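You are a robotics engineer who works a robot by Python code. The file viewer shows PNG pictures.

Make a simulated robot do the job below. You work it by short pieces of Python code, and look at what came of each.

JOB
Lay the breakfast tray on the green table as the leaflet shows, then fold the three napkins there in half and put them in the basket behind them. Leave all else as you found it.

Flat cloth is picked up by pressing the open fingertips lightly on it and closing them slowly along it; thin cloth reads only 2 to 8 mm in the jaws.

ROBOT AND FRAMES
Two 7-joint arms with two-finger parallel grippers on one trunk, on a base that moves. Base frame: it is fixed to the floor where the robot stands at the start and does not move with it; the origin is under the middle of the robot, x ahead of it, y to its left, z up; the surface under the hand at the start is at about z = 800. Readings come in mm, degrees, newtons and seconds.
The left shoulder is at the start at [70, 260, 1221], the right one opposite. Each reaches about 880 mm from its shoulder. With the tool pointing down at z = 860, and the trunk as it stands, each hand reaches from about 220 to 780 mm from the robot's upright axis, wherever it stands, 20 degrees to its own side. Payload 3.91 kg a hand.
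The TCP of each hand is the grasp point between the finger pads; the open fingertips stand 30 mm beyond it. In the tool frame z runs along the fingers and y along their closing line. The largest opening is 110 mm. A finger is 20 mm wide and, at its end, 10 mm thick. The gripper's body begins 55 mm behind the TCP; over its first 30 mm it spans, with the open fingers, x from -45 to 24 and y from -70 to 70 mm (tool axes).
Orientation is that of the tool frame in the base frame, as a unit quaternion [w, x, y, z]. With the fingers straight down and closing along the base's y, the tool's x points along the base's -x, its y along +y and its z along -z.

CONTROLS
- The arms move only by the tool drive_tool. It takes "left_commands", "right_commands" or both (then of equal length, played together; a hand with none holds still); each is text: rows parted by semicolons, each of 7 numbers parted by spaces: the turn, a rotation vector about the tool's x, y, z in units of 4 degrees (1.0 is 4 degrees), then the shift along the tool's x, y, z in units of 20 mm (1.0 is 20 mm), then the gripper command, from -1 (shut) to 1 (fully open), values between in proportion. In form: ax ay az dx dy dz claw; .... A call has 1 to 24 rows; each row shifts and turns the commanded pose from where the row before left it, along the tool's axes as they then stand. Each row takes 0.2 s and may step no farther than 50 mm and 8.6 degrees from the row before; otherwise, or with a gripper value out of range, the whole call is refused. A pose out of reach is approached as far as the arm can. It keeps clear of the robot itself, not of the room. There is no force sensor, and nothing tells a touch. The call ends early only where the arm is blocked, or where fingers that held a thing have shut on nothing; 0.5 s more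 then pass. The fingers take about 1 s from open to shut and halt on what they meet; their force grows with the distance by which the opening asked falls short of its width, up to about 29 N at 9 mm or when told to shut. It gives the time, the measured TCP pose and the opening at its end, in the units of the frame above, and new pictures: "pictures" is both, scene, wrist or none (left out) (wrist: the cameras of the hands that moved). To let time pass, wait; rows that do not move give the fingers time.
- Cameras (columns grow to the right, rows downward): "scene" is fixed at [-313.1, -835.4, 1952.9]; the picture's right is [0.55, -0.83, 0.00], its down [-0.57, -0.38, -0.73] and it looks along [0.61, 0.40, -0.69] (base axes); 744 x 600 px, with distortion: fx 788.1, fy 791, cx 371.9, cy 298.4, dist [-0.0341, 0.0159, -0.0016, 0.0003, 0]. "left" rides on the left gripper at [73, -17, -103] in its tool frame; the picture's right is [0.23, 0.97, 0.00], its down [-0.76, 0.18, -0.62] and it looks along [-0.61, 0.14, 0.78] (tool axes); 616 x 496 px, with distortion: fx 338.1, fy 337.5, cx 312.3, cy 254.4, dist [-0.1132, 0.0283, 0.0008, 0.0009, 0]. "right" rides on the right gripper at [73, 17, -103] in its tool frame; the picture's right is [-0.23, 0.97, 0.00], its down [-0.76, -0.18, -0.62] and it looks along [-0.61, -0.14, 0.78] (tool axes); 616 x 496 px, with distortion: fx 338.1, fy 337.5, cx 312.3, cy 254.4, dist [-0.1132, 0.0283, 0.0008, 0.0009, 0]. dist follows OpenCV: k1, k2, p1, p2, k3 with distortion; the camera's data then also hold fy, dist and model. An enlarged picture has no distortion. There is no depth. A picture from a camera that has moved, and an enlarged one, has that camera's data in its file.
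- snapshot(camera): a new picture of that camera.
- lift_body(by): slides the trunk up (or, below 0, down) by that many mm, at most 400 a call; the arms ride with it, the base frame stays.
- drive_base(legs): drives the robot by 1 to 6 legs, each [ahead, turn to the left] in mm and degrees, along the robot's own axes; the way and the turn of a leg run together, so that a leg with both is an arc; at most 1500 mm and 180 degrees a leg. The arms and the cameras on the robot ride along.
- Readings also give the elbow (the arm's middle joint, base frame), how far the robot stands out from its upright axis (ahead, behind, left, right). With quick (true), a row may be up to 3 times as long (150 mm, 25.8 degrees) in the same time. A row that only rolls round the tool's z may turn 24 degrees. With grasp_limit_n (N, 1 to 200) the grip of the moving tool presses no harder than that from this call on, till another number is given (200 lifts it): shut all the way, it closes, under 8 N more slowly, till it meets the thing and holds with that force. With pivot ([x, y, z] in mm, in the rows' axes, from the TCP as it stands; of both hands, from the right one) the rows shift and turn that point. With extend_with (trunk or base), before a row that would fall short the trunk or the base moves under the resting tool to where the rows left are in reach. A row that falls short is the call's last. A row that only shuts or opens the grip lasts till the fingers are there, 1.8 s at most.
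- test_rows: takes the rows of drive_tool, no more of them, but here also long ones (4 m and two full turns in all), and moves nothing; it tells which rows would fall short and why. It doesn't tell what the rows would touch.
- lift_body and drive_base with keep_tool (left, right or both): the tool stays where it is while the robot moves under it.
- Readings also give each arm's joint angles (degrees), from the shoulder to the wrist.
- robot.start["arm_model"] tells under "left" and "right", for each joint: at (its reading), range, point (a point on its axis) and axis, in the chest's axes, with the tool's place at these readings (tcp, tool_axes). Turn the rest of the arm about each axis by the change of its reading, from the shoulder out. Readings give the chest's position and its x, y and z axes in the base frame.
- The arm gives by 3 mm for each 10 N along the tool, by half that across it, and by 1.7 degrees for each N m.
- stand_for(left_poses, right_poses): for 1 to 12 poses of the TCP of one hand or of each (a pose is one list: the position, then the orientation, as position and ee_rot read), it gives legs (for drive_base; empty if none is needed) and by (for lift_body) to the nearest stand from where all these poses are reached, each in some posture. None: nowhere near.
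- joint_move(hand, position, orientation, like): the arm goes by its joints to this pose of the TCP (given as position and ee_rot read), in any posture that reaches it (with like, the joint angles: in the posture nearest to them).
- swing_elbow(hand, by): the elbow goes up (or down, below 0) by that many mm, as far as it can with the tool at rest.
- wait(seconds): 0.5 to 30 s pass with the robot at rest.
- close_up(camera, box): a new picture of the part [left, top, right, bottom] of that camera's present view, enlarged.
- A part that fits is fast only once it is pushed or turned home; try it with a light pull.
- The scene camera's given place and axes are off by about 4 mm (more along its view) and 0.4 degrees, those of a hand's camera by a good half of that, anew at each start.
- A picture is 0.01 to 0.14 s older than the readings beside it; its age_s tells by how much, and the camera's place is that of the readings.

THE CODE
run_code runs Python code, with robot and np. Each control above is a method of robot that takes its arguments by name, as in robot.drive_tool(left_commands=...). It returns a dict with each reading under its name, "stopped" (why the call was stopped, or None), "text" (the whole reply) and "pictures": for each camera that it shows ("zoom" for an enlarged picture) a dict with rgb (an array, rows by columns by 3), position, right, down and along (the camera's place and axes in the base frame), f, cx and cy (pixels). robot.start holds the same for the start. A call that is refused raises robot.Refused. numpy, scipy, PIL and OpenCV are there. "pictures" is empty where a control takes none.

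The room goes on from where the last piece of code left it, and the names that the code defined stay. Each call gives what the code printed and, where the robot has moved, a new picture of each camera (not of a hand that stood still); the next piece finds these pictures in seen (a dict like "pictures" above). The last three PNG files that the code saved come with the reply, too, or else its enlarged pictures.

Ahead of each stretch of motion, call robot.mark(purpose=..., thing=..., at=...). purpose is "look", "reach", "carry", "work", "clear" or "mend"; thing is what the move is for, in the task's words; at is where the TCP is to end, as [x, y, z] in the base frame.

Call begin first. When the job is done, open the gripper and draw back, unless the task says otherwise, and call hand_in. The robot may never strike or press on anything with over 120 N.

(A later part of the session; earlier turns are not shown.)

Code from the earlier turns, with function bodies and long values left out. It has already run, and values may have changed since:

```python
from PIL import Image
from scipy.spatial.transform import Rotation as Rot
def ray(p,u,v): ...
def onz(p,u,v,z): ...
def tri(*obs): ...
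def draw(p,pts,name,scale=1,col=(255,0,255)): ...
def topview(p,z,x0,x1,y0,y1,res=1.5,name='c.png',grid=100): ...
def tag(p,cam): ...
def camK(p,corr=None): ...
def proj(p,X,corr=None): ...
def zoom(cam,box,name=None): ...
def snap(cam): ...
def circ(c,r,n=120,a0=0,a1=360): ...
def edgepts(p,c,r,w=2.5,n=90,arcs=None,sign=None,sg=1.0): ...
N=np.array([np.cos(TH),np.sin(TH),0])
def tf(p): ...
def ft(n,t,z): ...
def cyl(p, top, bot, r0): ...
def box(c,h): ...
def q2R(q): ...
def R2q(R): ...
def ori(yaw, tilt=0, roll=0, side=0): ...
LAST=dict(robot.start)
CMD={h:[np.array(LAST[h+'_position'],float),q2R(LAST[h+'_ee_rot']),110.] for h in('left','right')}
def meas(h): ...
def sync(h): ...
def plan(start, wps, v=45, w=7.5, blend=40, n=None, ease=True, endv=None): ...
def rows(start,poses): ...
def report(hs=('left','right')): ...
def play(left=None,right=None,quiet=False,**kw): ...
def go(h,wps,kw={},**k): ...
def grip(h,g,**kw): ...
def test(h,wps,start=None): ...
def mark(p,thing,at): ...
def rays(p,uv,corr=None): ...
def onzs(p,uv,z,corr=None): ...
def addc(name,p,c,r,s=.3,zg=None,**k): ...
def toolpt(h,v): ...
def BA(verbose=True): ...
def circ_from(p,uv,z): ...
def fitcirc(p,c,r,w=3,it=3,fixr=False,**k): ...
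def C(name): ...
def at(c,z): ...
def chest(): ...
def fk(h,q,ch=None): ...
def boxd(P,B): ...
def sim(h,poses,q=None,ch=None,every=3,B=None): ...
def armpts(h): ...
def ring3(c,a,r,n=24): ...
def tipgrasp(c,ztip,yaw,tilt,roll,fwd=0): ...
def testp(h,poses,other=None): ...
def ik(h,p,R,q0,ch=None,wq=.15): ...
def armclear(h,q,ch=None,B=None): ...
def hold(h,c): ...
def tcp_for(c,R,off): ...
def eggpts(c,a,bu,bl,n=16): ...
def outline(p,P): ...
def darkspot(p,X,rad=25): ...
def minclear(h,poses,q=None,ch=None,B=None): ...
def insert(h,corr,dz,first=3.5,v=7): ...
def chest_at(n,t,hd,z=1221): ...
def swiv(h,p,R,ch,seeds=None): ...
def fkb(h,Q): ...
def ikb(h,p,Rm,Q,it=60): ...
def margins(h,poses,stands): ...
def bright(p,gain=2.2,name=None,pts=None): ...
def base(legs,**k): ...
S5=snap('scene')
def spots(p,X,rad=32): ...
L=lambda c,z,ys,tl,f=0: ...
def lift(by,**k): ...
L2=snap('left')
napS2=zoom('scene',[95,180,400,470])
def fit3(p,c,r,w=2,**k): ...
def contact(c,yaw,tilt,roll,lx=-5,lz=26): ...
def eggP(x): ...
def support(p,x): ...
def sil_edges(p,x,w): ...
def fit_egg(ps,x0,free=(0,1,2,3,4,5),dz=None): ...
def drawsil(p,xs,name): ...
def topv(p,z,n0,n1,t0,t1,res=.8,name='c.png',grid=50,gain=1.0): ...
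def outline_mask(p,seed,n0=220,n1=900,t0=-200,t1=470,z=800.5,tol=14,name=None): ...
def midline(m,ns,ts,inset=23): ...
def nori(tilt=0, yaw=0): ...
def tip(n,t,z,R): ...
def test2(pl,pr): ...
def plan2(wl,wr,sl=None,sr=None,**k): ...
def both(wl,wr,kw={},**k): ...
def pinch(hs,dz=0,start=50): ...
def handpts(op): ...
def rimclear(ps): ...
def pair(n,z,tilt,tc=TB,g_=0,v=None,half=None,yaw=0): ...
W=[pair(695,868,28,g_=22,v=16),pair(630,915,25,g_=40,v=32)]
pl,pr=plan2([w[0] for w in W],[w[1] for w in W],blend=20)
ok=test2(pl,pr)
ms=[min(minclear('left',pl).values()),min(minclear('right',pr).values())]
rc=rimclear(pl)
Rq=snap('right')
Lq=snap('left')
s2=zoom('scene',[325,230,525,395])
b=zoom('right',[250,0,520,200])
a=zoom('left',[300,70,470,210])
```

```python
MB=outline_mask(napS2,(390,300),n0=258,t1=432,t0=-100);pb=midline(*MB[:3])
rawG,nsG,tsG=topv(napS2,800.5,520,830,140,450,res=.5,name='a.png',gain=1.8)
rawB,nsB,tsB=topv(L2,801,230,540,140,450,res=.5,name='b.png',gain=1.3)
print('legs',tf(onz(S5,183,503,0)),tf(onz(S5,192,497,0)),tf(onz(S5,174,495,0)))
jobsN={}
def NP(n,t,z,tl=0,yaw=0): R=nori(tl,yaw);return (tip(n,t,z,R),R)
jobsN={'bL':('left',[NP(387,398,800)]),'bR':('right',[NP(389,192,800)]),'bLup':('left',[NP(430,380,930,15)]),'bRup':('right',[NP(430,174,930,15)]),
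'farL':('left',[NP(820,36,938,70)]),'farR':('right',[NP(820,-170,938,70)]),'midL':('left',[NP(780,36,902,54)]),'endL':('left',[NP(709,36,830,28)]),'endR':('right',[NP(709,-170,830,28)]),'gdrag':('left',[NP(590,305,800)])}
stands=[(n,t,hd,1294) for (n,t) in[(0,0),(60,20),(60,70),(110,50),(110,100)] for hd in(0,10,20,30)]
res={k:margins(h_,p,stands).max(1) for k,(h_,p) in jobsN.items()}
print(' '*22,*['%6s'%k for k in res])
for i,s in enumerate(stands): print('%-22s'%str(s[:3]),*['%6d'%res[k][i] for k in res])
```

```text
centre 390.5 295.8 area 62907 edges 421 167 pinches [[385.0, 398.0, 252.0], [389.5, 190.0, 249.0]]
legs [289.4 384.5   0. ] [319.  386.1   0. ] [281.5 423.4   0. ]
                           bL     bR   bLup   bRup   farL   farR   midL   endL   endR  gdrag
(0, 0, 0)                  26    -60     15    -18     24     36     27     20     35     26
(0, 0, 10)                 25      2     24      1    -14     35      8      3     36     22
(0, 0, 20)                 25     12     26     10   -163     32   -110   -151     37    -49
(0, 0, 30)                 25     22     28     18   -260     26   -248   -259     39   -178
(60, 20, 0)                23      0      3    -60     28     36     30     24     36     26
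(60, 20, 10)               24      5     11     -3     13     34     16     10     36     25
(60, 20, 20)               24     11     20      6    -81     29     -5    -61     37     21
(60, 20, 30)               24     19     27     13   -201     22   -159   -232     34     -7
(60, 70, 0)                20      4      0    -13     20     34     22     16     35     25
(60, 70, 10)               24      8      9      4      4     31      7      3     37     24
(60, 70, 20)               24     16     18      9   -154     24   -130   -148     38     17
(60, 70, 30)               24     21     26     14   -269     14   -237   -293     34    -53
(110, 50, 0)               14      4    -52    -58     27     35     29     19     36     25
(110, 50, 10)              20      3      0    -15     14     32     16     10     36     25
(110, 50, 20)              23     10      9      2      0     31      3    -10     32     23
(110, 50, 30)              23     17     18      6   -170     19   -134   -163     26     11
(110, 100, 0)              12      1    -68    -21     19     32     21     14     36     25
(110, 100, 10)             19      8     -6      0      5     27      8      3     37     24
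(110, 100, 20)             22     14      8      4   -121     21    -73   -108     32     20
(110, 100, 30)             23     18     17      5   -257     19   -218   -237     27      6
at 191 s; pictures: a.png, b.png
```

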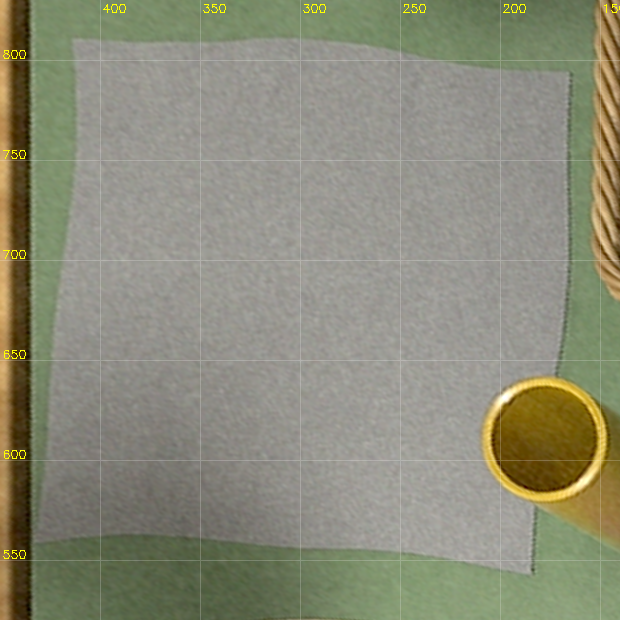

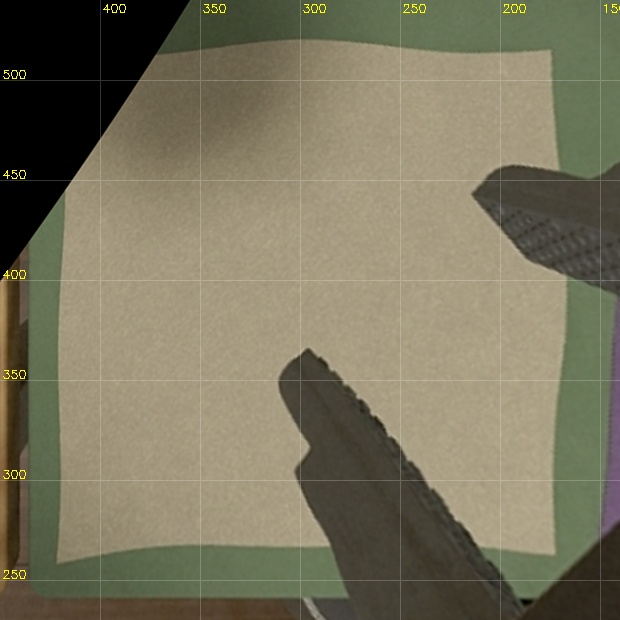

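```python
jobsN={'gFarL':('left',[NP(782,289,800,0,-93)]),'gNearR':('right',[NP(580,306,800,0,-93)]),'gFarUp':('left',[NP(740,340,930,0,-80)]),'gNearUp':('right',[NP(540,300,930,0,-80)]),
'farL':('left',[NP(820,36,938,70)]),'endL':('left',[NP(709,36,830,28)]),'farR':('right',[NP(820,-170,938,70)]),'tL':('left',[NP(684,400,800,0,-3)]),'tR':('right',[NP(668,192,800,0,-3)])}
stands=[(n,t,hd,z) for (n,t) in[(120,80),(160,100),(190,80)] for hd in(0,8,16) for z in(1294,1220)]
res={k:margins(h_,p,stands).max(1) for k,(h_,p) in jobsN.items()}
print(' '*22,*['%7s'%k for k in res])
for i,s in enumerate(stands): print('%-22s'%str(s),*['%7d'%res[k][i] for k in res])
for st in[(160,100,8,1220),(160,100,8,1294),(120,80,10,1220)]:
    ch=chest_at(*st);c,A=ch
    for h,k_ in(('left','gFarL'),('right','gNearR'),('right','tR')):
        G,R=jobsN[k_][1][0];Q,m=ikb(h,(A.T@(G-c))[None],(A.T@R.as_matrix())[None],np.array([[85,35,-115,80,-40,0,0.]]))
        pts=fk(h,Q[0],ch)[0];print(st,k_,np.round(Q[0]),m,'elb',np.round(tf(pts[3])),'j5',np.round(tf(pts[4])),{k:int(v) for k,v in armclear(h,Q[0],ch).items()})
```

```text
gFarL  gNearR  gFarUp gNearUp    farL    endL    farR      tL      tR
(120, 80, 0, 1294)           4    -233      21    -134      23      17      33      26     -31
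(120, 80, 0, 1220)          21    -190      19    -119      26      13      32      23     -59
(120, 80, 8, 1294)        -122    -130      20     -41      12       9      30      25       5
(120, 80, 8, 1220)         -17     -83      19     -31      16       6      27      23       9
(120, 80, 16, 1294)       -181       1      11       5       2       0      28      19      19
(120, 80, 16, 1220)       -168       4      13       6       5     -13      24      22      21
(160, 100, 0, 1294)         24    -155      22     -92      20      13      33      26       0
(160, 100, 0, 1220)         22    -124      20     -81      24       9      29      23       3
(160, 100, 8, 1294)          4     -43      22     -13      12       8      32      25      13
(160, 100, 8, 1220)         19     -25      21      -6      14       3      25      23      14
(160, 100, 16, 1294)      -133       6      20       6       2       1      28      24      23
(160, 100, 16, 1220)       -24       7      20       7       5     -35      19      23      23
(190, 80, 0, 1294)          25    -174      22    -121      22      13      36      26       0
(190, 80, 0, 1220)          23    -148      20    -109      23      10      26      22       1
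(190, 80, 8, 1294)          24     -75      22     -47      15       9      29      25      11
(190, 80, 8, 1220)          22     -57      21     -38      18       4      20      23      12
(190, 80, 16, 1294)          2       2      22       2       7       5      24      25      21
(190, 80, 16, 1220)         11       3      21       3       9     -10      14      23      21
(160, 100, 8, 1220) gFarL [  87.   -4. -124.   44.  -63.   21.  -47.] [19.5] elb [ 571.  371. 1181.] j5 [ 762.  270. 1093.] {'elb': 155, 'fore': 16, 'j5': 5, 'j6': 47, 'hand': 129}
(160, 100, 8, 1220) gNearR [  84.  -23. -112.   62.  -70.    5.   10.] [-25.4] elb [ 572.   71. 1174.] j5 [ 592.  291. 1096.] {'elb': 53, 'fore': 54, 'j5': 67, 'j6': 79, 'hand': 130}
(160, 100, 8, 1220) tR [  89.   -8. -118.   73.  -62.    7.  -85.] [14.7] elb [ 621.  -15. 1200.] j5 [ 659.  192. 1097.] {'elb': 24, 'fore': -20, 'j5': 0, 'j6': 25, 'hand': 128}
(160, 100, 8, 1294) gFarL [  77.  -10. -134.   27.  -56.   29.  -50.] [4.7] elb [ 555.  328. 1188.] j5 [ 756.  262. 1088.] {'elb': 136, 'fore': 8, 'j5': 0, 'j6': 47, 'hand': 129}
(160, 100, 8, 1294) gNearR [  70.  -23. -109.   46.  -71.   -6.   -4.] [-44.2] elb [ 552.   69. 1172.] j5 [ 615.  279. 1089.] {'elb': 89, 'fore': 42, 'j5': 42, 'j6': 76, 'hand': 132}
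(160, 100, 8, 1294) tR [  78.  -10. -117.   61.  -63.    1.  -95.] [13.3] elb [ 606.   -8. 1203.] j5 [ 667.  192. 1098.] {'elb': 38, 'fore': -28, 'j5': 0, 'j6': 26, 'hand': 128}
(120, 80, 10, 1220) gFarL [  83.  -15. -147.   22.  -43.   53.  -37.] [-64.7] elb [ 513.  295. 1152.] j5 [ 729.  241. 1080.] {'elb': 139, 'fore': -11, 'j5': 2, 'j6': 24, 'hand': 109}
(120, 80, 10, 1220) gNearR [  84.  -23. -116.   48.  -69.   11.    2.] [-52.4] elb [ 533.   65. 1171.] j5 [ 601.  275. 1093.] {'elb': 89, 'fore': 54, 'j5': 50, 'j6': 63, 'hand': 127}
(120, 80, 10, 1220) tR [  88.  -10. -120.   60.  -63.   12.  -93.] [12.6] elb [ 578.   -7. 1192.] j5 [ 652.  194. 1096.] {'elb': 51, 'fore': -13, 'j5': 0, 'j6': 26, 'hand': 128}
at 191 s; pictures: none, as the robot has not moved
```

```python
PL,PR=ft(386.2,398,0),ft(388.8,191,0);Rn=nori(0,.7);OP=46
mark('reach','beige napkin',at(PR,829))
r=base([[0,26]])
wl=[(at(PL,895)+ft(25,-15,0),Rn,OP),(at(PL,838),Rn,OP,30)]
wr=[(at(PR,895)+ft(25,-15,0),Rn,OP),(at(PR,838),Rn,OP,30)]
pl,pr=plan2(wl,wr,blend=25);ok=test2(pl,pr)
ms=[min(minclear('left',pl).values()),min(minclear('right',pr).values())]
assert ok and min(ms)>24
play(left=pl,right=pr)
def tilterr(h):
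    p,R=meas(h);z=R.apply([0,0,1]);y=R.apply([0,1,0]);x=R.apply([1,0,0]);return np.degrees(np.arcsin(y[2])),np.degrees(np.arcsin(x[2]))
print([np.round(tilterr(h),2).tolist() for h in('left','right')])
```

```text
stopped None base [-1.4  0.4  0. ] 25.0 chest [  -0.1    0.8 1294.7]
left ntz [539.2 303.6 943. ] err [0. 0. 0.] rot err 0.00 grip 40.9 elbow [ 290.9  430.8 1236. ] J [81.7, 6.1, -97.8, 78.1, -71.7, -30.4, 70.6]
right ntz [629.4 116.5 941.7] err [0. 0. 0.] rot err 0.00 grip 40.5 elbow [ 547.3 -153.1 1269. ] J [87.5, 21.0, -108.7, 89.9, -60.1, -25.2, -114.8]
9 every row is in reach
clear {'elb': 427, 'fore': 207, 'j5': 201, 'j6': 179, 'hand': 140} ikerr 0.0 q [  74   24 -103   85  -69  -13   36]
clear {'elb': 123, 'fore': 109, 'j5': 99, 'j6': 99, 'hand': 40} ikerr 0.0 q [  72   -2 -104   83  -74  -16  -70]
left ntz [385.9 397.7 837.9] err [-0.3 -0.3 -0.1] rot err 0.20 grip 46.9 elbow [ 215.4  524.8 1201. ] J [76.3, 23.9, -107.0, 85.4, -66.5, -10.7, 37.0]
right ntz [388.6 190.8 837.8] err [-0.2 -0.2 -0.2] rot err 0.34 grip 46.5 elbow [ 477.2   -2.5 1198. ] J [77.0, -4.4, -112.9, 84.7, -67.3, -11.0, -66.7]
[[-0.16, -0.03], [0.02, -0.16]]
at 195 s; pictures: scene, right, left
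```

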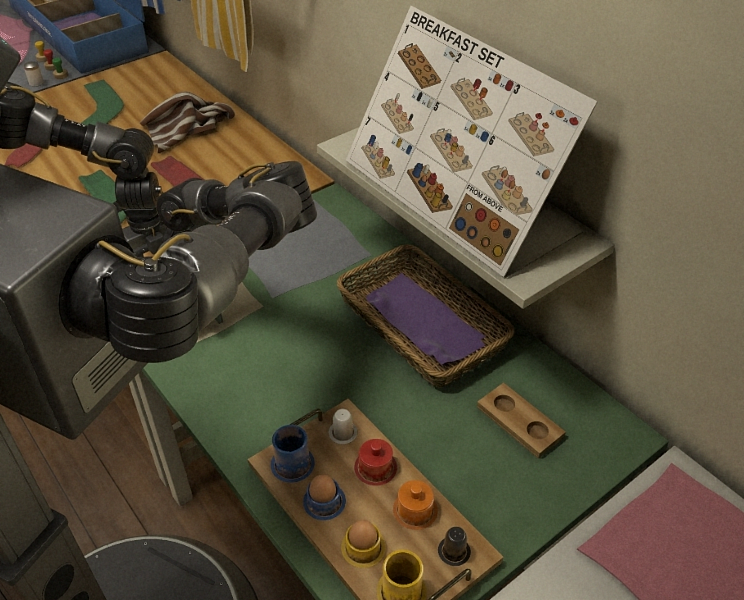

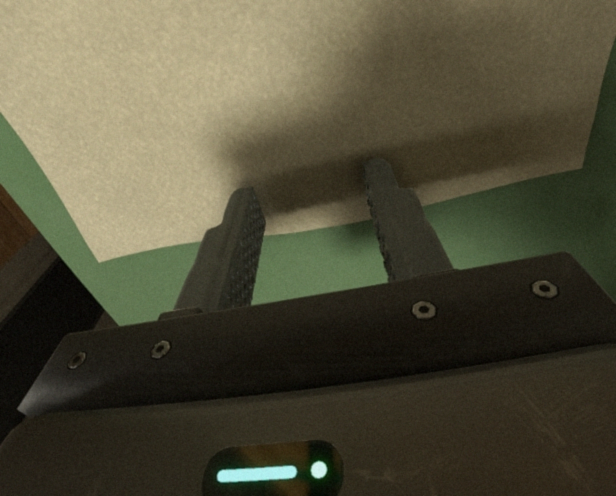

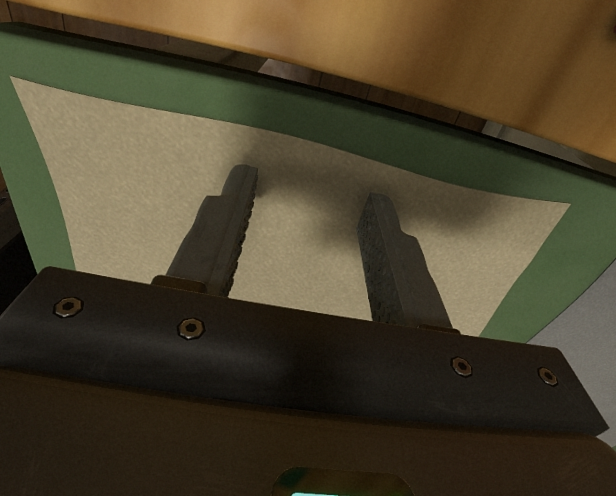

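```python
pS=zoom('scene',[325,230,525,395]);topv(pS,808,640,860,-240,110,res=.5,name='a.png',gain=2)
Rp=snap('right');Lp=snap('left')
cR=[tf(onz(Rp,100,262,799.3)),tf(onz(Rp,583,166,799.3))];cL=[tf(onz(Lp,9,76,801)),tf(onz(Lp,571,204,801))]
print(cR,cL,(cR[0][0]+cR[1][0])/2,(cL[0][0]+cL[1][0])/2)
dL=np.clip((cL[0][0]+cL[1][0])/2+1.0-386.2,-3,3);dR=np.clip((cR[0][0]+cR[1][0])/2-388.8,-3,3);print(dL,dR)
PL=PL+N*dL*.7;PR=PR+N*dR*.7
mark('work','beige napkin',at(PR,829))
Rl_=Rn*Rot.from_euler('x',-.12,degrees=True)
both([(at(PL,833),Rl_,OP,5),(at(PL,828.6),None,OP,5)],[(at(PR,833),None,OP,5),(at(PR,828.6),None,OP,5)],ease=False,blend=0)
print([np.round(tilterr(h),2).tolist() for h in('left','right')])
def pinch(hs,dz=0,start=46):
    ops=list(np.arange(start-5.3,12,-5.3))+[0,0]
    return play(**{h:[(CMD[h][0]+[0,0,dz],CMD[h][1],float(o)) for o in ops] for h in hs},grasp_limit_n=200)
r=pinch(('left','right'))
print([np.round(tilterr(h),2).tolist() for h in('left','right')])
Rp=snap('right');Lp=snap('left')
```

```text
[array([263.8, 172. , 799.3]), array([516.2, 176.4, 799.3])] [array([257. , 421.3, 801. ]), array([509. , 423.3, 801. ])] 390.007094875725 383.003722466368
-2.196277533631985 1.2070948757249766
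left ntz [385.4 397.  831.7] err [ 0.7 -1.   3.1] rot err 0.22 grip 45.5 elbow [ 215.7  523.9 1197. ] J [75.5, 23.7, -107.2, 84.8, -65.9, -11.3, 36.6]
right ntz [391.1 190.4 831.8] err [ 1.5 -0.6  3.2] rot err 0.29 grip 45.8 elbow [ 477.8   -4.4 1194. ] J [76.3, -4.3, -113.2, 83.8, -66.6, -11.4, -67.5]
[[0.14, 0.19], [0.23, 0.12]]
left ntz [383.4 396.9 831.6] err [-1.2 -1.1  3. ] rot err 0.19 grip 5.5 elbow [ 214.7  523.5 1196. ] J [75.5, 23.8, -107.1, 85.0, -66.0, -11.4, 36.7]
right ntz [389.2 190.5 831.8] err [-0.5 -0.5  3.2] rot err 0.44 grip 6.4 elbow [ 476.2   -2.8 1194. ] J [76.3, -4.5, -113.3, 83.8, -66.7, -11.4, -67.4]
[[0.14, 0.19], [0.32, 0.05]]
at 205 s; pictures: scene, right, left, a.png
```

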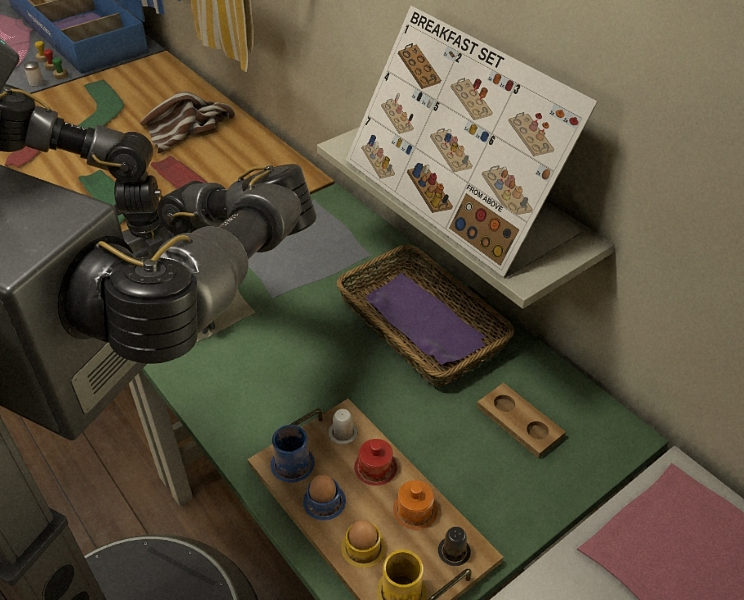

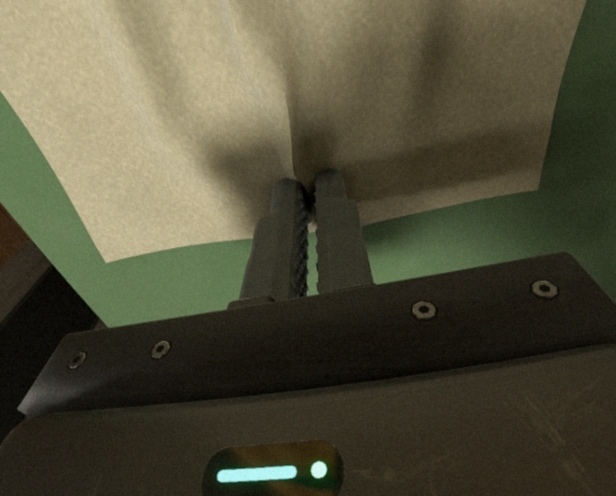

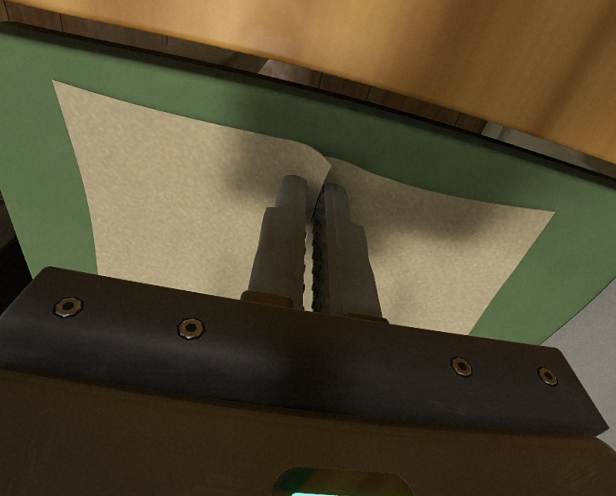

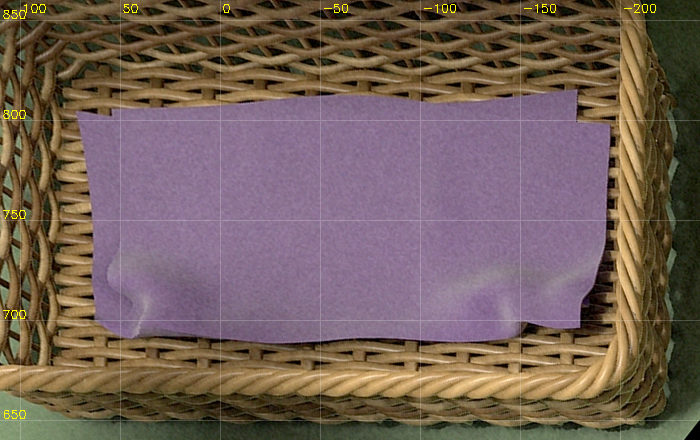

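```python
def flaps(rn,rf,ln,lf):
    c=dict(rn=tf(onz(Rp,*rn,799.3))[:2],rf=tf(onz(Rp,*rf,799.3))[:2],ln=tf(onz(Lp,*ln,801))[:2],lf=tf(onz(Lp,*lf,801))[:2])
    a=tf(meas('left')[0])[:2];b=tf(meas('right')[0])[:2];u=(a-b)/np.linalg.norm(a-b);w=np.array([u[1],-u[0]])
    o={k:np.array([(v-b)@w,(v-b)@u]) for k,v in c.items()};print(c);print(o)
    print('mismatch right',np.array([o['rf'][0]+o['rn'][0],o['rf'][1]-o['rn'][1]]),'left',np.array([o['lf'][0]+o['ln'][0],o['lf'][1]-o['ln'][1]]))
flaps((106,262),(538,189),(52,80),(555,212))
a=zoom('right',[230,90,400,260]);b=zoom('left',[230,110,400,280]);bright(a,2.2,'a.png');bright(b,2.2,'b.png');
```

```text
{'rn': array([274.4, 175.3]), 'rf': array([492.9, 171.2]), 'ln': array([276.5, 424.4]), 'lf': array([495.6, 419. ])}
{'rn': array([-115.2,  -12. ]), 'rf': array([103.1, -22.2]), 'ln': array([-106.1,  237. ]), 'lf': array([112.8, 225.5])}
mismatch right [-12.1 -10.2] left [  6.6 -11.5]
at 205 s; pictures: a.png, b.png
```

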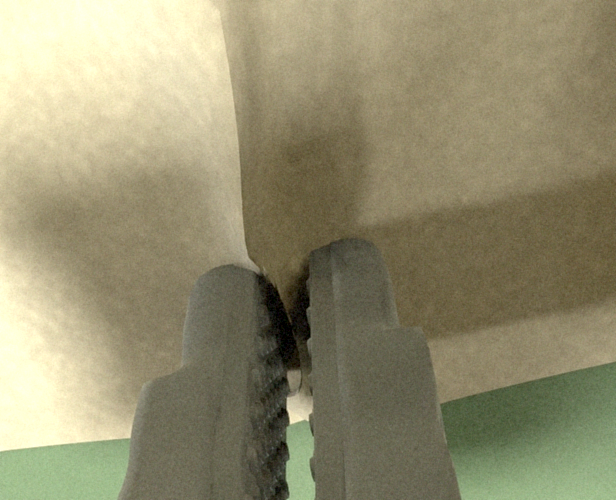

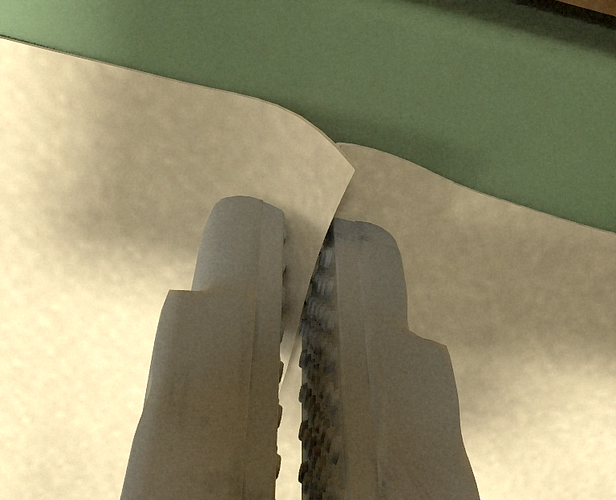

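```python
Rl_=nori(10,1)
mark('work','beige napkin',tip(410,191,935,Rl_))
wl=[(at(PL,870),None,0,14),(tip(PL@N+22,398,936,Rl_),Rl_,0,22)];wr=[(at(PR,870),None,0,14),(tip(PR@N+22,191,936,Rl_),Rl_,0,22)]
pl,pr=plan2(wl,wr,blend=15);assert test2(pl,pr)
play(left=pl,right=pr)
assert min(LAST['left_grip_width'],LAST['right_grip_width'])>1
Rp=snap('right');Lp=snap('left');Image.fromarray(np.concatenate([Lp['rgb'],Rp['rgb']],1)).save('a.png')
mark('carry','beige napkin',pair(702,832,24)[1][0])
r=base([[0,-26]])
```

```text
9 every row is in reach
left ntz [402.  397.4 965.6] err [ 0.6 -0.5  0.1] rot err 0.28 grip 1.8 elbow [ 197.   557.7 1284. ] J [89.5, 30.1, -103.2, 103.9, -70.6, -11.2, 48.6]
right ntz [406.4 189.5 965.9] err [-0.1 -1.5  0.4] rot err 0.31 grip 2.1 elbow [ 479.1   13.9 1331. ] J [97.7, -6.7, -114.3, 101.7, -70.3, -4.9, -48.6]
stopped None base [ 1.2 -3.2  0. ] -1.3000000000000007 chest [   0.1    1.5 1293.7]
left ntz [535.5 181.6 965.3] err [0. 0. 0.] rot err 0.00 grip 2.1 elbow [ 421.8  414.3 1283. ] J [89.4, 30.2, -103.1, 104.0, -70.7, -11.2, 48.6]
right ntz [448.9  -6.6 965.4] err [0. 0. 0.] rot err 0.00 grip 2.1 elbow [ 436.6 -197.3 1330. ] J [97.6, -6.8, -114.3, 101.4, -70.2, -5.0, -48.8]
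at 211 s; pictures: scene, right, left, a.png
```

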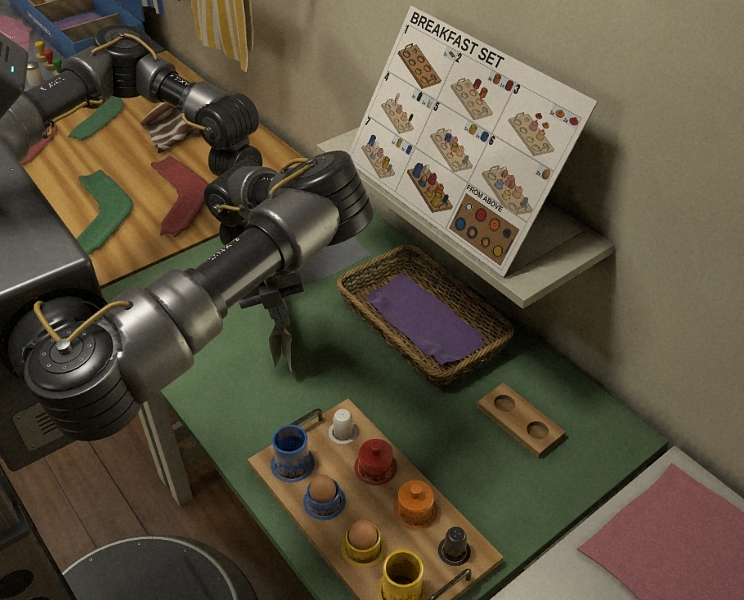

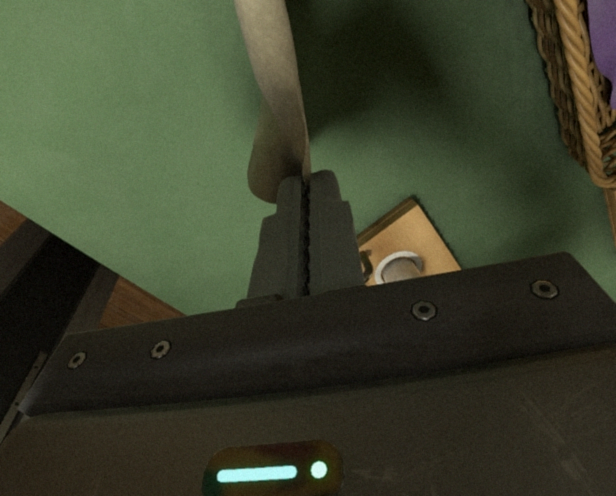

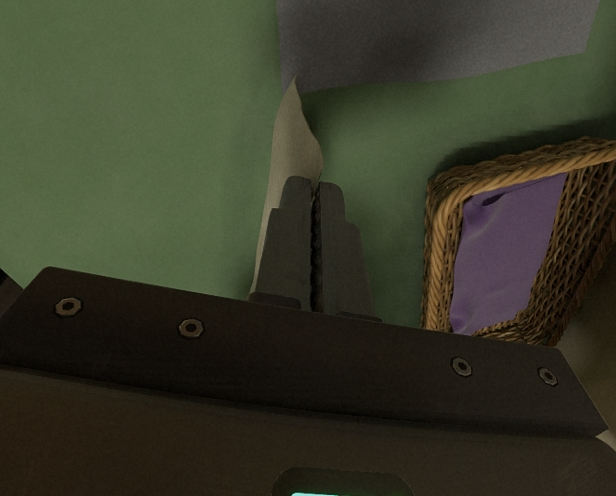

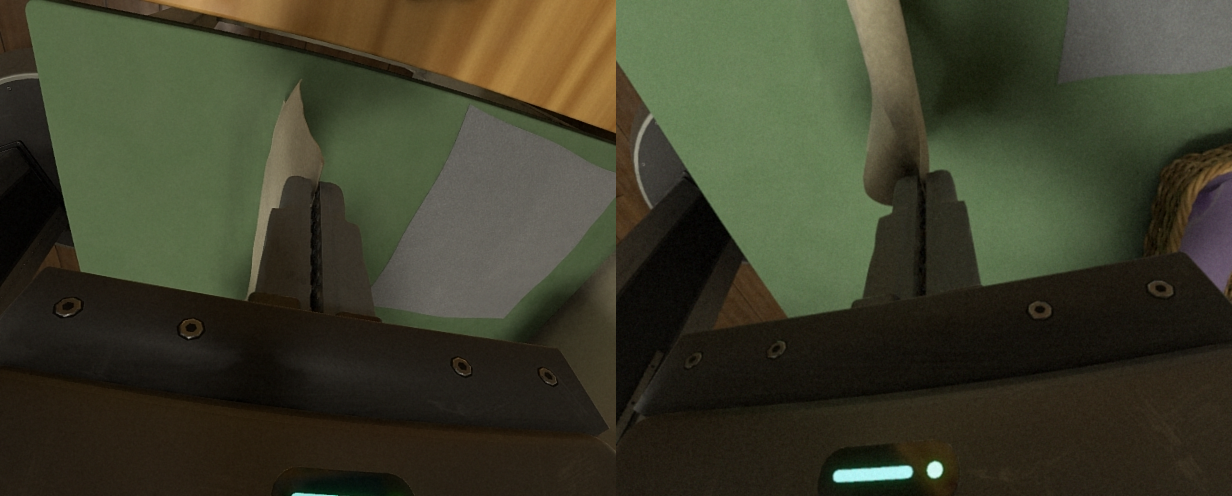

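```python
HALF=np.linalg.norm(CMD['left'][0]-CMD['right'][0])/2+.4;print(HALF)
W=[pair(530,968,30,25,v=32,yaw=-12),pair(585,975,50,-45,v=32,yaw=-2),pair(668,972,66,v=32),pair(760,947,75,v=28),pair(816,944,73,v=18)]
pl,pr=plan2([w[0] for w in W],[w[1] for w in W],blend=35);ok=test2(pl,pr)
print('spacing',np.round([np.linalg.norm(a[0]-b[0]) for a,b in zip(pl,pr)],1))
ms=[min(minclear('left',pl).values()),min(minclear('right',pr).values())];rc=rimclear(pl);print(rc)
assert ok and min(ms)>22 and min(rc)>14
# keep the spacing exact along the way
def fixspan(pl,pr,span):
    o1,o2=[],[]
    for a,b in zip(pl,pr):
        m=(a[0]+b[0])/2;u=(a[0]-b[0])/np.linalg.norm(a[0]-b[0]);o1.append((m+u*span/2,a[1],a[2]));o2.append((m-u*span/2,b[1],b[2]))
    return o1,o2
pl,pr=fixspan(pl,pr,2*HALF)
play(left=pl,right=pr)
Rq=snap('right');Lq=snap('left')
s2=zoom('scene',[430,270,530,370]);bright(s2,2.6,'a.png');bright(Lq,2.5,'b.png');bright(Rq,2.2,'c.png');
```

```text
103.97841232612133
17 every row is in reach
spacing [206.8 206.7 207.6 209.  208.6 208.9 210.4 207.6 207.4 207.7 208.  208.  208.  208.  208.  208.  208. ]
clear {'elb': 199, 'fore': 66, 'j5': 58, 'j6': 59, 'hand': 30} ikerr 0.0 q [  84   -9 -145   52  -21  -47   72]
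clear {'elb': 219, 'fore': 67, 'j5': 57, 'j6': 53, 'hand': 30} ikerr 0.0 q [  86    6 -147   63   -2  -49 -123]
[132, 131, 133, 134, 130, 124, 117, 107, 103, 101, 78, 61, 52, 54, 59, 64, 66]
left ntz [786.6  35.6 953.3] err [-0.7 -1.4  0.5] rot err 0.22 grip 1.8 elbow [ 442.5  209.4 1209. ] J [80.1, -2.8, -132.5, 54.0, -12.3, -51.3, 52.8]
right ntz [ 787.5 -171.3  952.5] err [ 0.2 -0.3 -0.3] rot err 0.12 grip 2.1 elbow [ 429.6 -325.  1214. ] J [80.8, 11.7, -133.1, 63.2, 4.4, -48.4, -141.5]
at 217 s; pictures: scene, right, left, a.png, b.png, c.png
```

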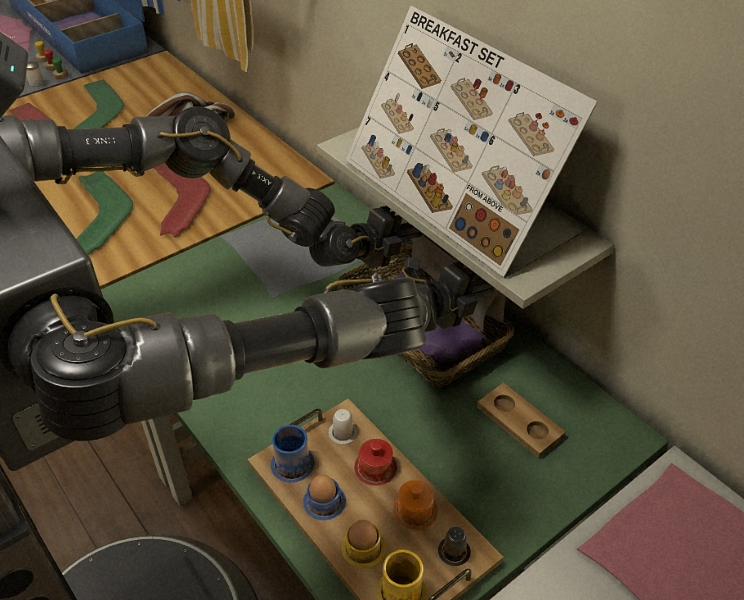

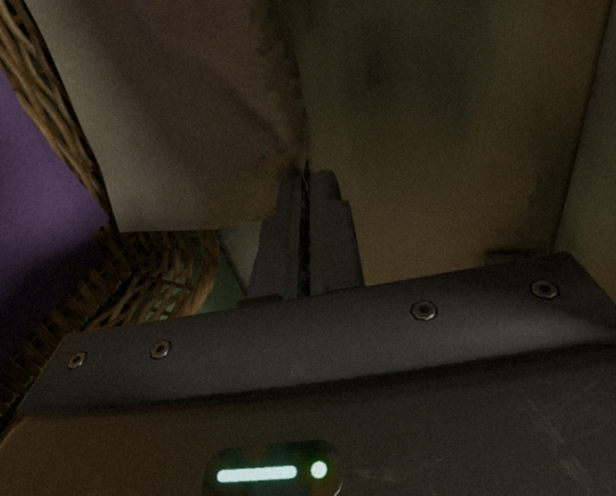

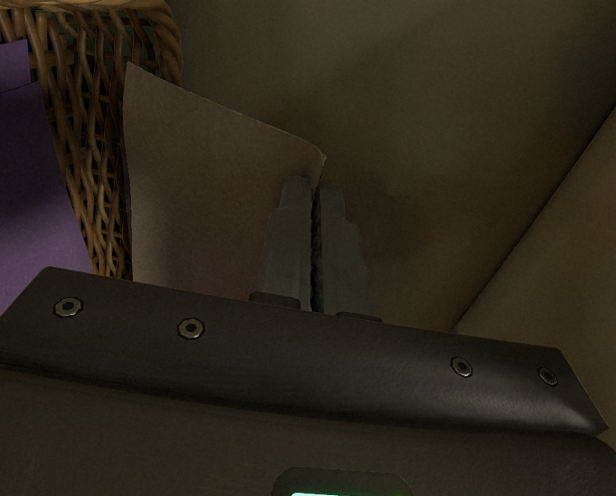

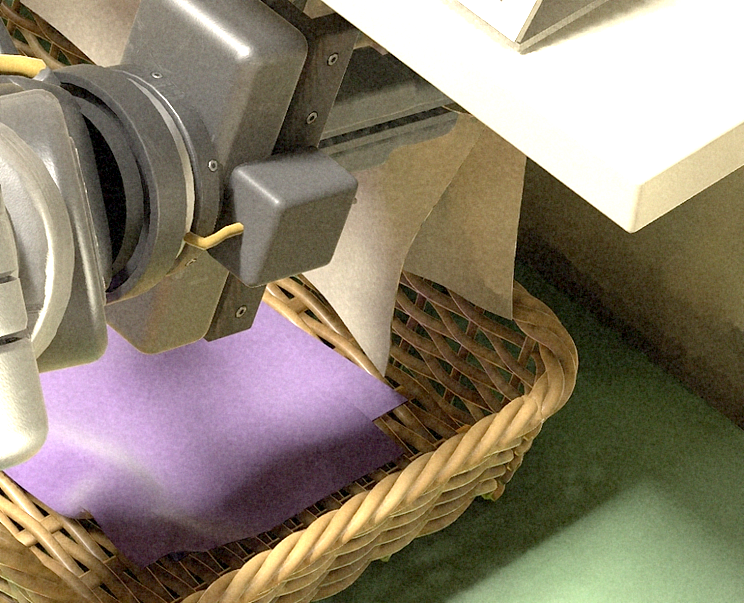

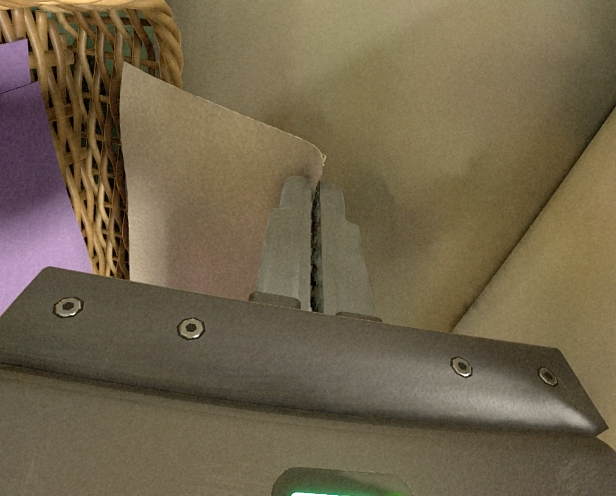

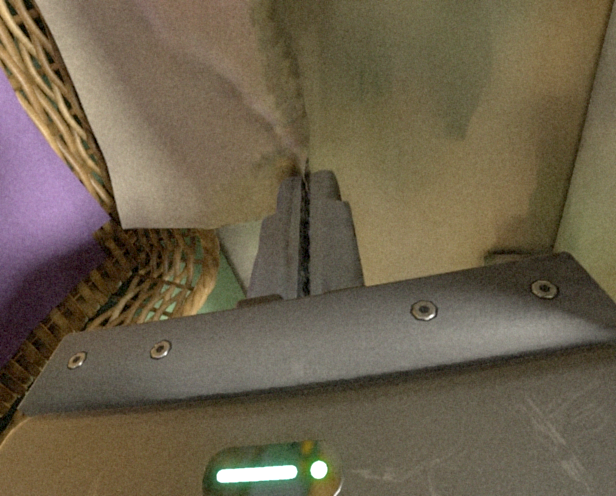

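```python
LAY=[(811,923,67,10),(783,906,55,14),(744,877,39,15),(714,848,27,14),(696,832,21,10)]
W2=[pair(n,z,tl,v=v) for n,z,tl,v in LAY]
pl2,pr2=plan2([w[0] for w in W2],[w[1] for w in W2],blend=20);ok2=test2(pl2,pr2)
ms=[min(minclear('left',pl2).values()),min(minclear('right',pr2).values())];rc=rimclear(pl2+[(pl2[-1][0],pl2[-1][1],20)]);print(rc)
assert ok2 and min(ms)>22 and min(rc)>7
mark('carry','beige napkin',pr2[-1][0])
play(left=pl2,right=pr2)
Rq=snap('right');Lq=snap('left')
a=zoom('left',[260,80,490,270]);bright(a,2.2,'a.png');b=zoom('right',[250,40,520,260]);bright(b,2.2,'b.png');
```

```text
13 every row is in reach
clear {'elb': 203, 'fore': 37, 'j5': 25, 'j6': 22, 'hand': 32} ikerr 0.0 q [  77   -5 -110   42  -54  -11   51]
clear {'elb': 218, 'fore': 38, 'j5': 26, 'j6': 21, 'hand': 32} ikerr 0.0 q [  80   10 -114   56  -49  -11 -132]
[64, 60, 57, 53, 48, 44, 44, 42, 40, 35, 26, 18, 15, 8]
Traceback (most recent call last):
  File "code107", line 6, in <module>
    assert ok2 and min(ms)>22 and min(rc)>7
           ^^^^^^^^^^^^^^^^^^^^^^^^^^^^^^^^
AssertionError
at 218 s; pictures: scene
```

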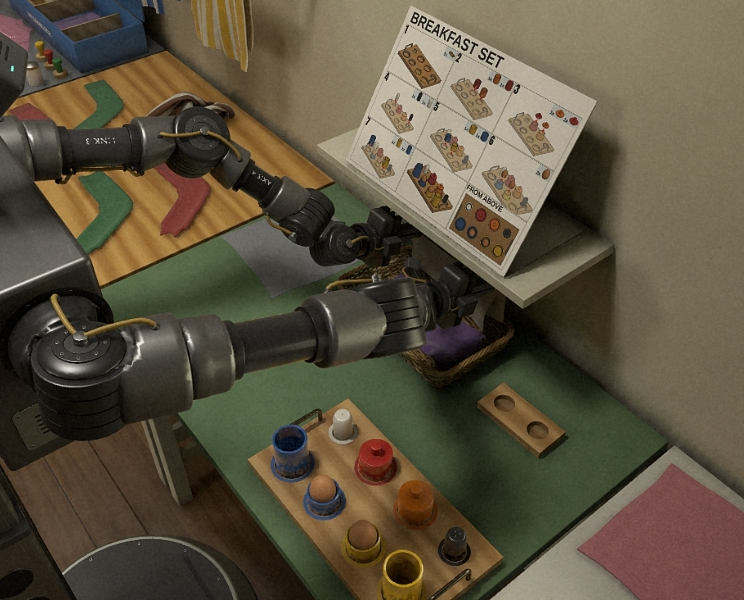

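```python
LAY=[(811,923,68,10),(783,906,58,14),(744,877,43,15),(714,848,31,14),(697,833,23,10)]
W2=[pair(n,z,tl,v=v) for n,z,tl,v in LAY]
pl2,pr2=plan2([w[0] for w in W2],[w[1] for w in W2],blend=20);ok2=test2(pl2,pr2)
ms=[min(minclear('left',pl2).values()),min(minclear('right',pr2).values())];rc=rimclear(pl2+[(pl2[-1][0],pl2[-1][1],18)]);print(rc)
assert ok2 and min(ms)>24 and min(rc)>6
mark('carry','beige napkin',pr2[-1][0])
play(left=pl2,right=pr2)
Rq=snap('right');Lq=snap('left')
a=zoom('left',[260,80,490,270]);bright(a,2.2,'a.png');b=zoom('right',[250,40,520,260]);bright(b,2.2,'b.png');
```

```text
13 every row is in reach
clear {'elb': 203, 'fore': 42, 'j5': 30, 'j6': 29, 'hand': 32} ikerr 0.0 q [  77   -4 -110   45  -53  -14   52]
clear {'elb': 219, 'fore': 43, 'j5': 32, 'j6': 29, 'hand': 32} ikerr 0.0 q [  80   11 -114   59  -48  -14 -132]
[64, 59, 54, 50, 43, 38, 37, 36, 34, 35, 26, 18, 15, 8]
left ntz [684.7  35.3 860.7] err [-0.5 -1.6  0.1] rot err 0.26 grip 1.8 elbow [ 436.8  201.2 1191. ] J [75.5, -2.9, -105.1, 45.0, -54.7, -18.2, 48.5]
right ntz [ 685.8 -171.6  860.6] err [ 0.5 -0.6 -0. ] rot err 0.25 grip 2.1 elbow [ 431.8 -315.9 1216. ] J [80.1, 11.2, -114.7, 59.4, -47.1, -13.2, -131.0]
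at 221 s; pictures: scene, right, left, a.png, b.png
```

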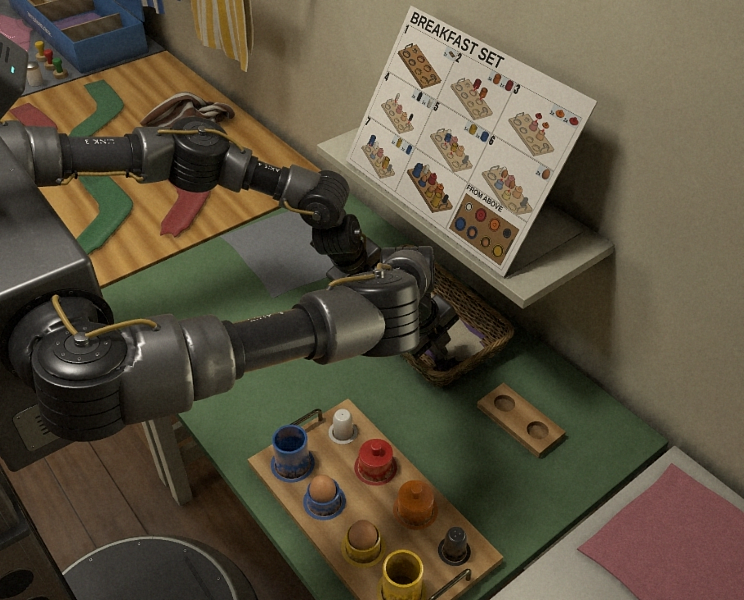

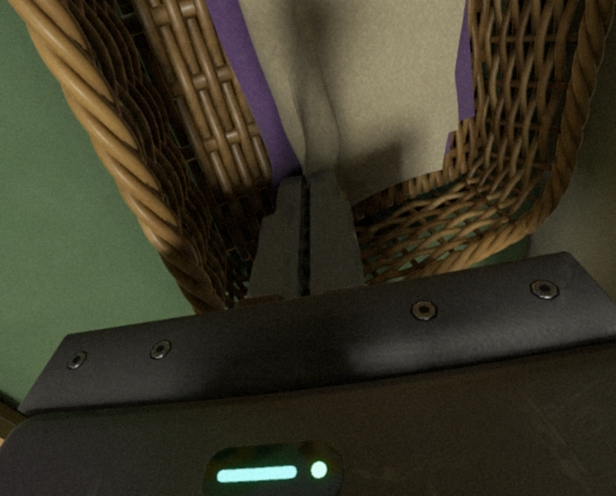

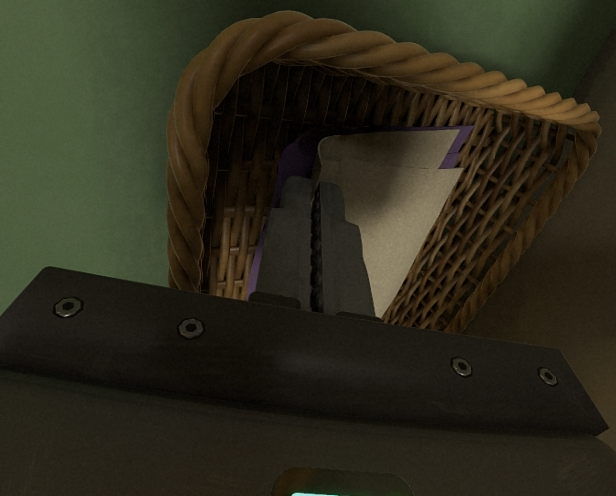

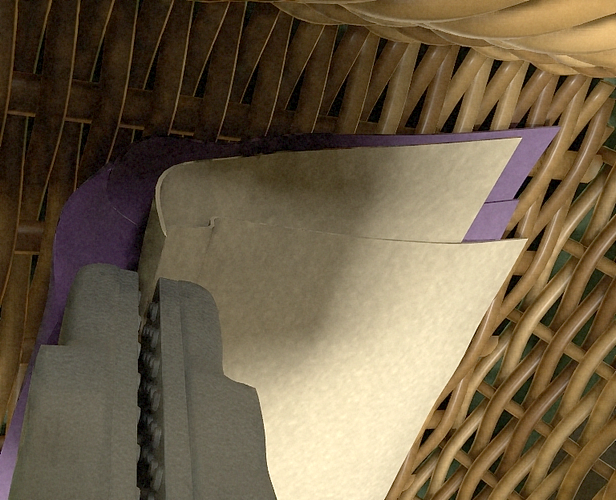

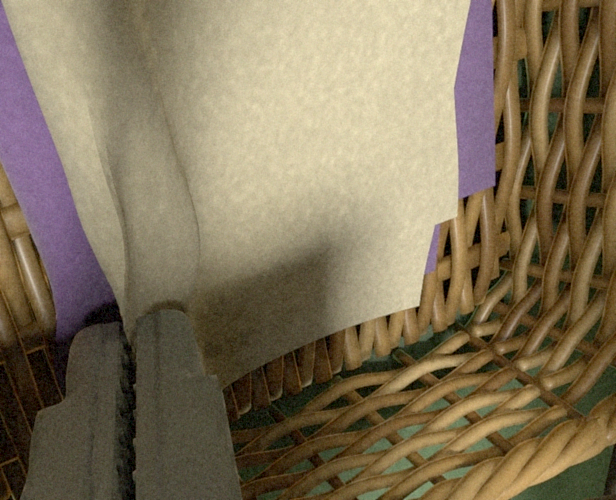

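```python
for nm,p,uv,z in(('lower L',a,(522,138),809),('upper L',a,(527,239),811),('purple lower L',a,(560,126),807),('purple upper L',a,(519,200),808),('lower R',b,(457,217),808),('upper R',b,(419,306),808),('purple lower R',b,(495,186),805.5)):
    print(nm,tf(onz(p,*uv,z)))
print(tf(toolpt('left',[0,0,30])),tf(toolpt('right',[0,0,30])))
```

```text
lower L [792.7  66.6 809. ]
upper L [808.8  43.9 811. ]
purple lower L [804.9  69.6 807. ]
purple upper L [803.   52.3 808. ]
lower R [ 803.  -181.9  808. ]
upper R [ 790.9 -203.4  808. ]
purple lower R [ 818.  -179.   805.5]
[696.6  35.4 833.1] [ 697.6 -171.6  833. ]
at 221 s; pictures: none, as the robot has not moved
```

```python
mark('clear','beige napkin',pair(630,915,25)[1][0])
play(**{h:[(CMD[h][0],CMD[h][1],18.)] for h in('left','right')},quiet=True)
Rs=nori(42)
wl=[pair(692,868,27,g_=20,v=16)[0],(tip(735,30,872,Rs),Rs,20,25)]
wr=[pair(692,868,27,g_=20,v=16)[1],(tip(600,-200,925,nori(25)),nori(25),40,32)]
pl,pr=plan2(wl,wr,blend=20);ok=test2(pl,pr)
ms=[min(minclear('left',pl).values()),min(minclear('right',pr).values())];rc=rimclear(pl)+rimclear(pr);print(rc)
assert ok and min(ms)>24 and min(rc)>6
play(left=pl,right=pr)
Rq=snap('right');Lq=snap('left')
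a=zoom('left',[240,0,540,330]);b=zoom('right',[250,0,540,230])
topv(a,810,640,860,-240,110,res=.5,name='a.png',gain=2.4);topv(b,808,640,860,-240,110,res=.5,name='b.png',gain=1.8);
s2=zoom('scene',[325,230,525,395]);bright(s2,2,'c.png');
```

```text
7 every row is in reach
clear {'elb': 205, 'fore': 41, 'j5': 29, 'j6': 28, 'hand': 57} ikerr 0.0 q [  77    1 -110   58  -42  -36   52]
clear {'elb': 219, 'fore': 47, 'j5': 36, 'j6': 29, 'hand': 45} ikerr 0.0 q [  90   26 -111  100  -61  -27 -111]
[8, 10, 16, 24, 33, 38, 34, 8, 12, 15, 19, 42, 71, 80]
left ntz [714.5  28.6 894.2] err [-0.4 -1.4 -0.1] rot err 0.23 grip 17.9 elbow [ 442.2  229.3 1197. ] J [76.9, 1.3, -108.6, 58.4, -42.5, -36.9, 51.7]
right ntz [ 588.  -201.2  952.4] err [ 0.6 -1.2  0.2] rot err 0.38 grip 40.9 elbow [ 413.1 -411.7 1285. ] J [90.4, 26.4, -111.0, 99.6, -60.5, -26.3, -111.3]
at 224 s; pictures: scene, right, left, a.png, b.png, c.png
```

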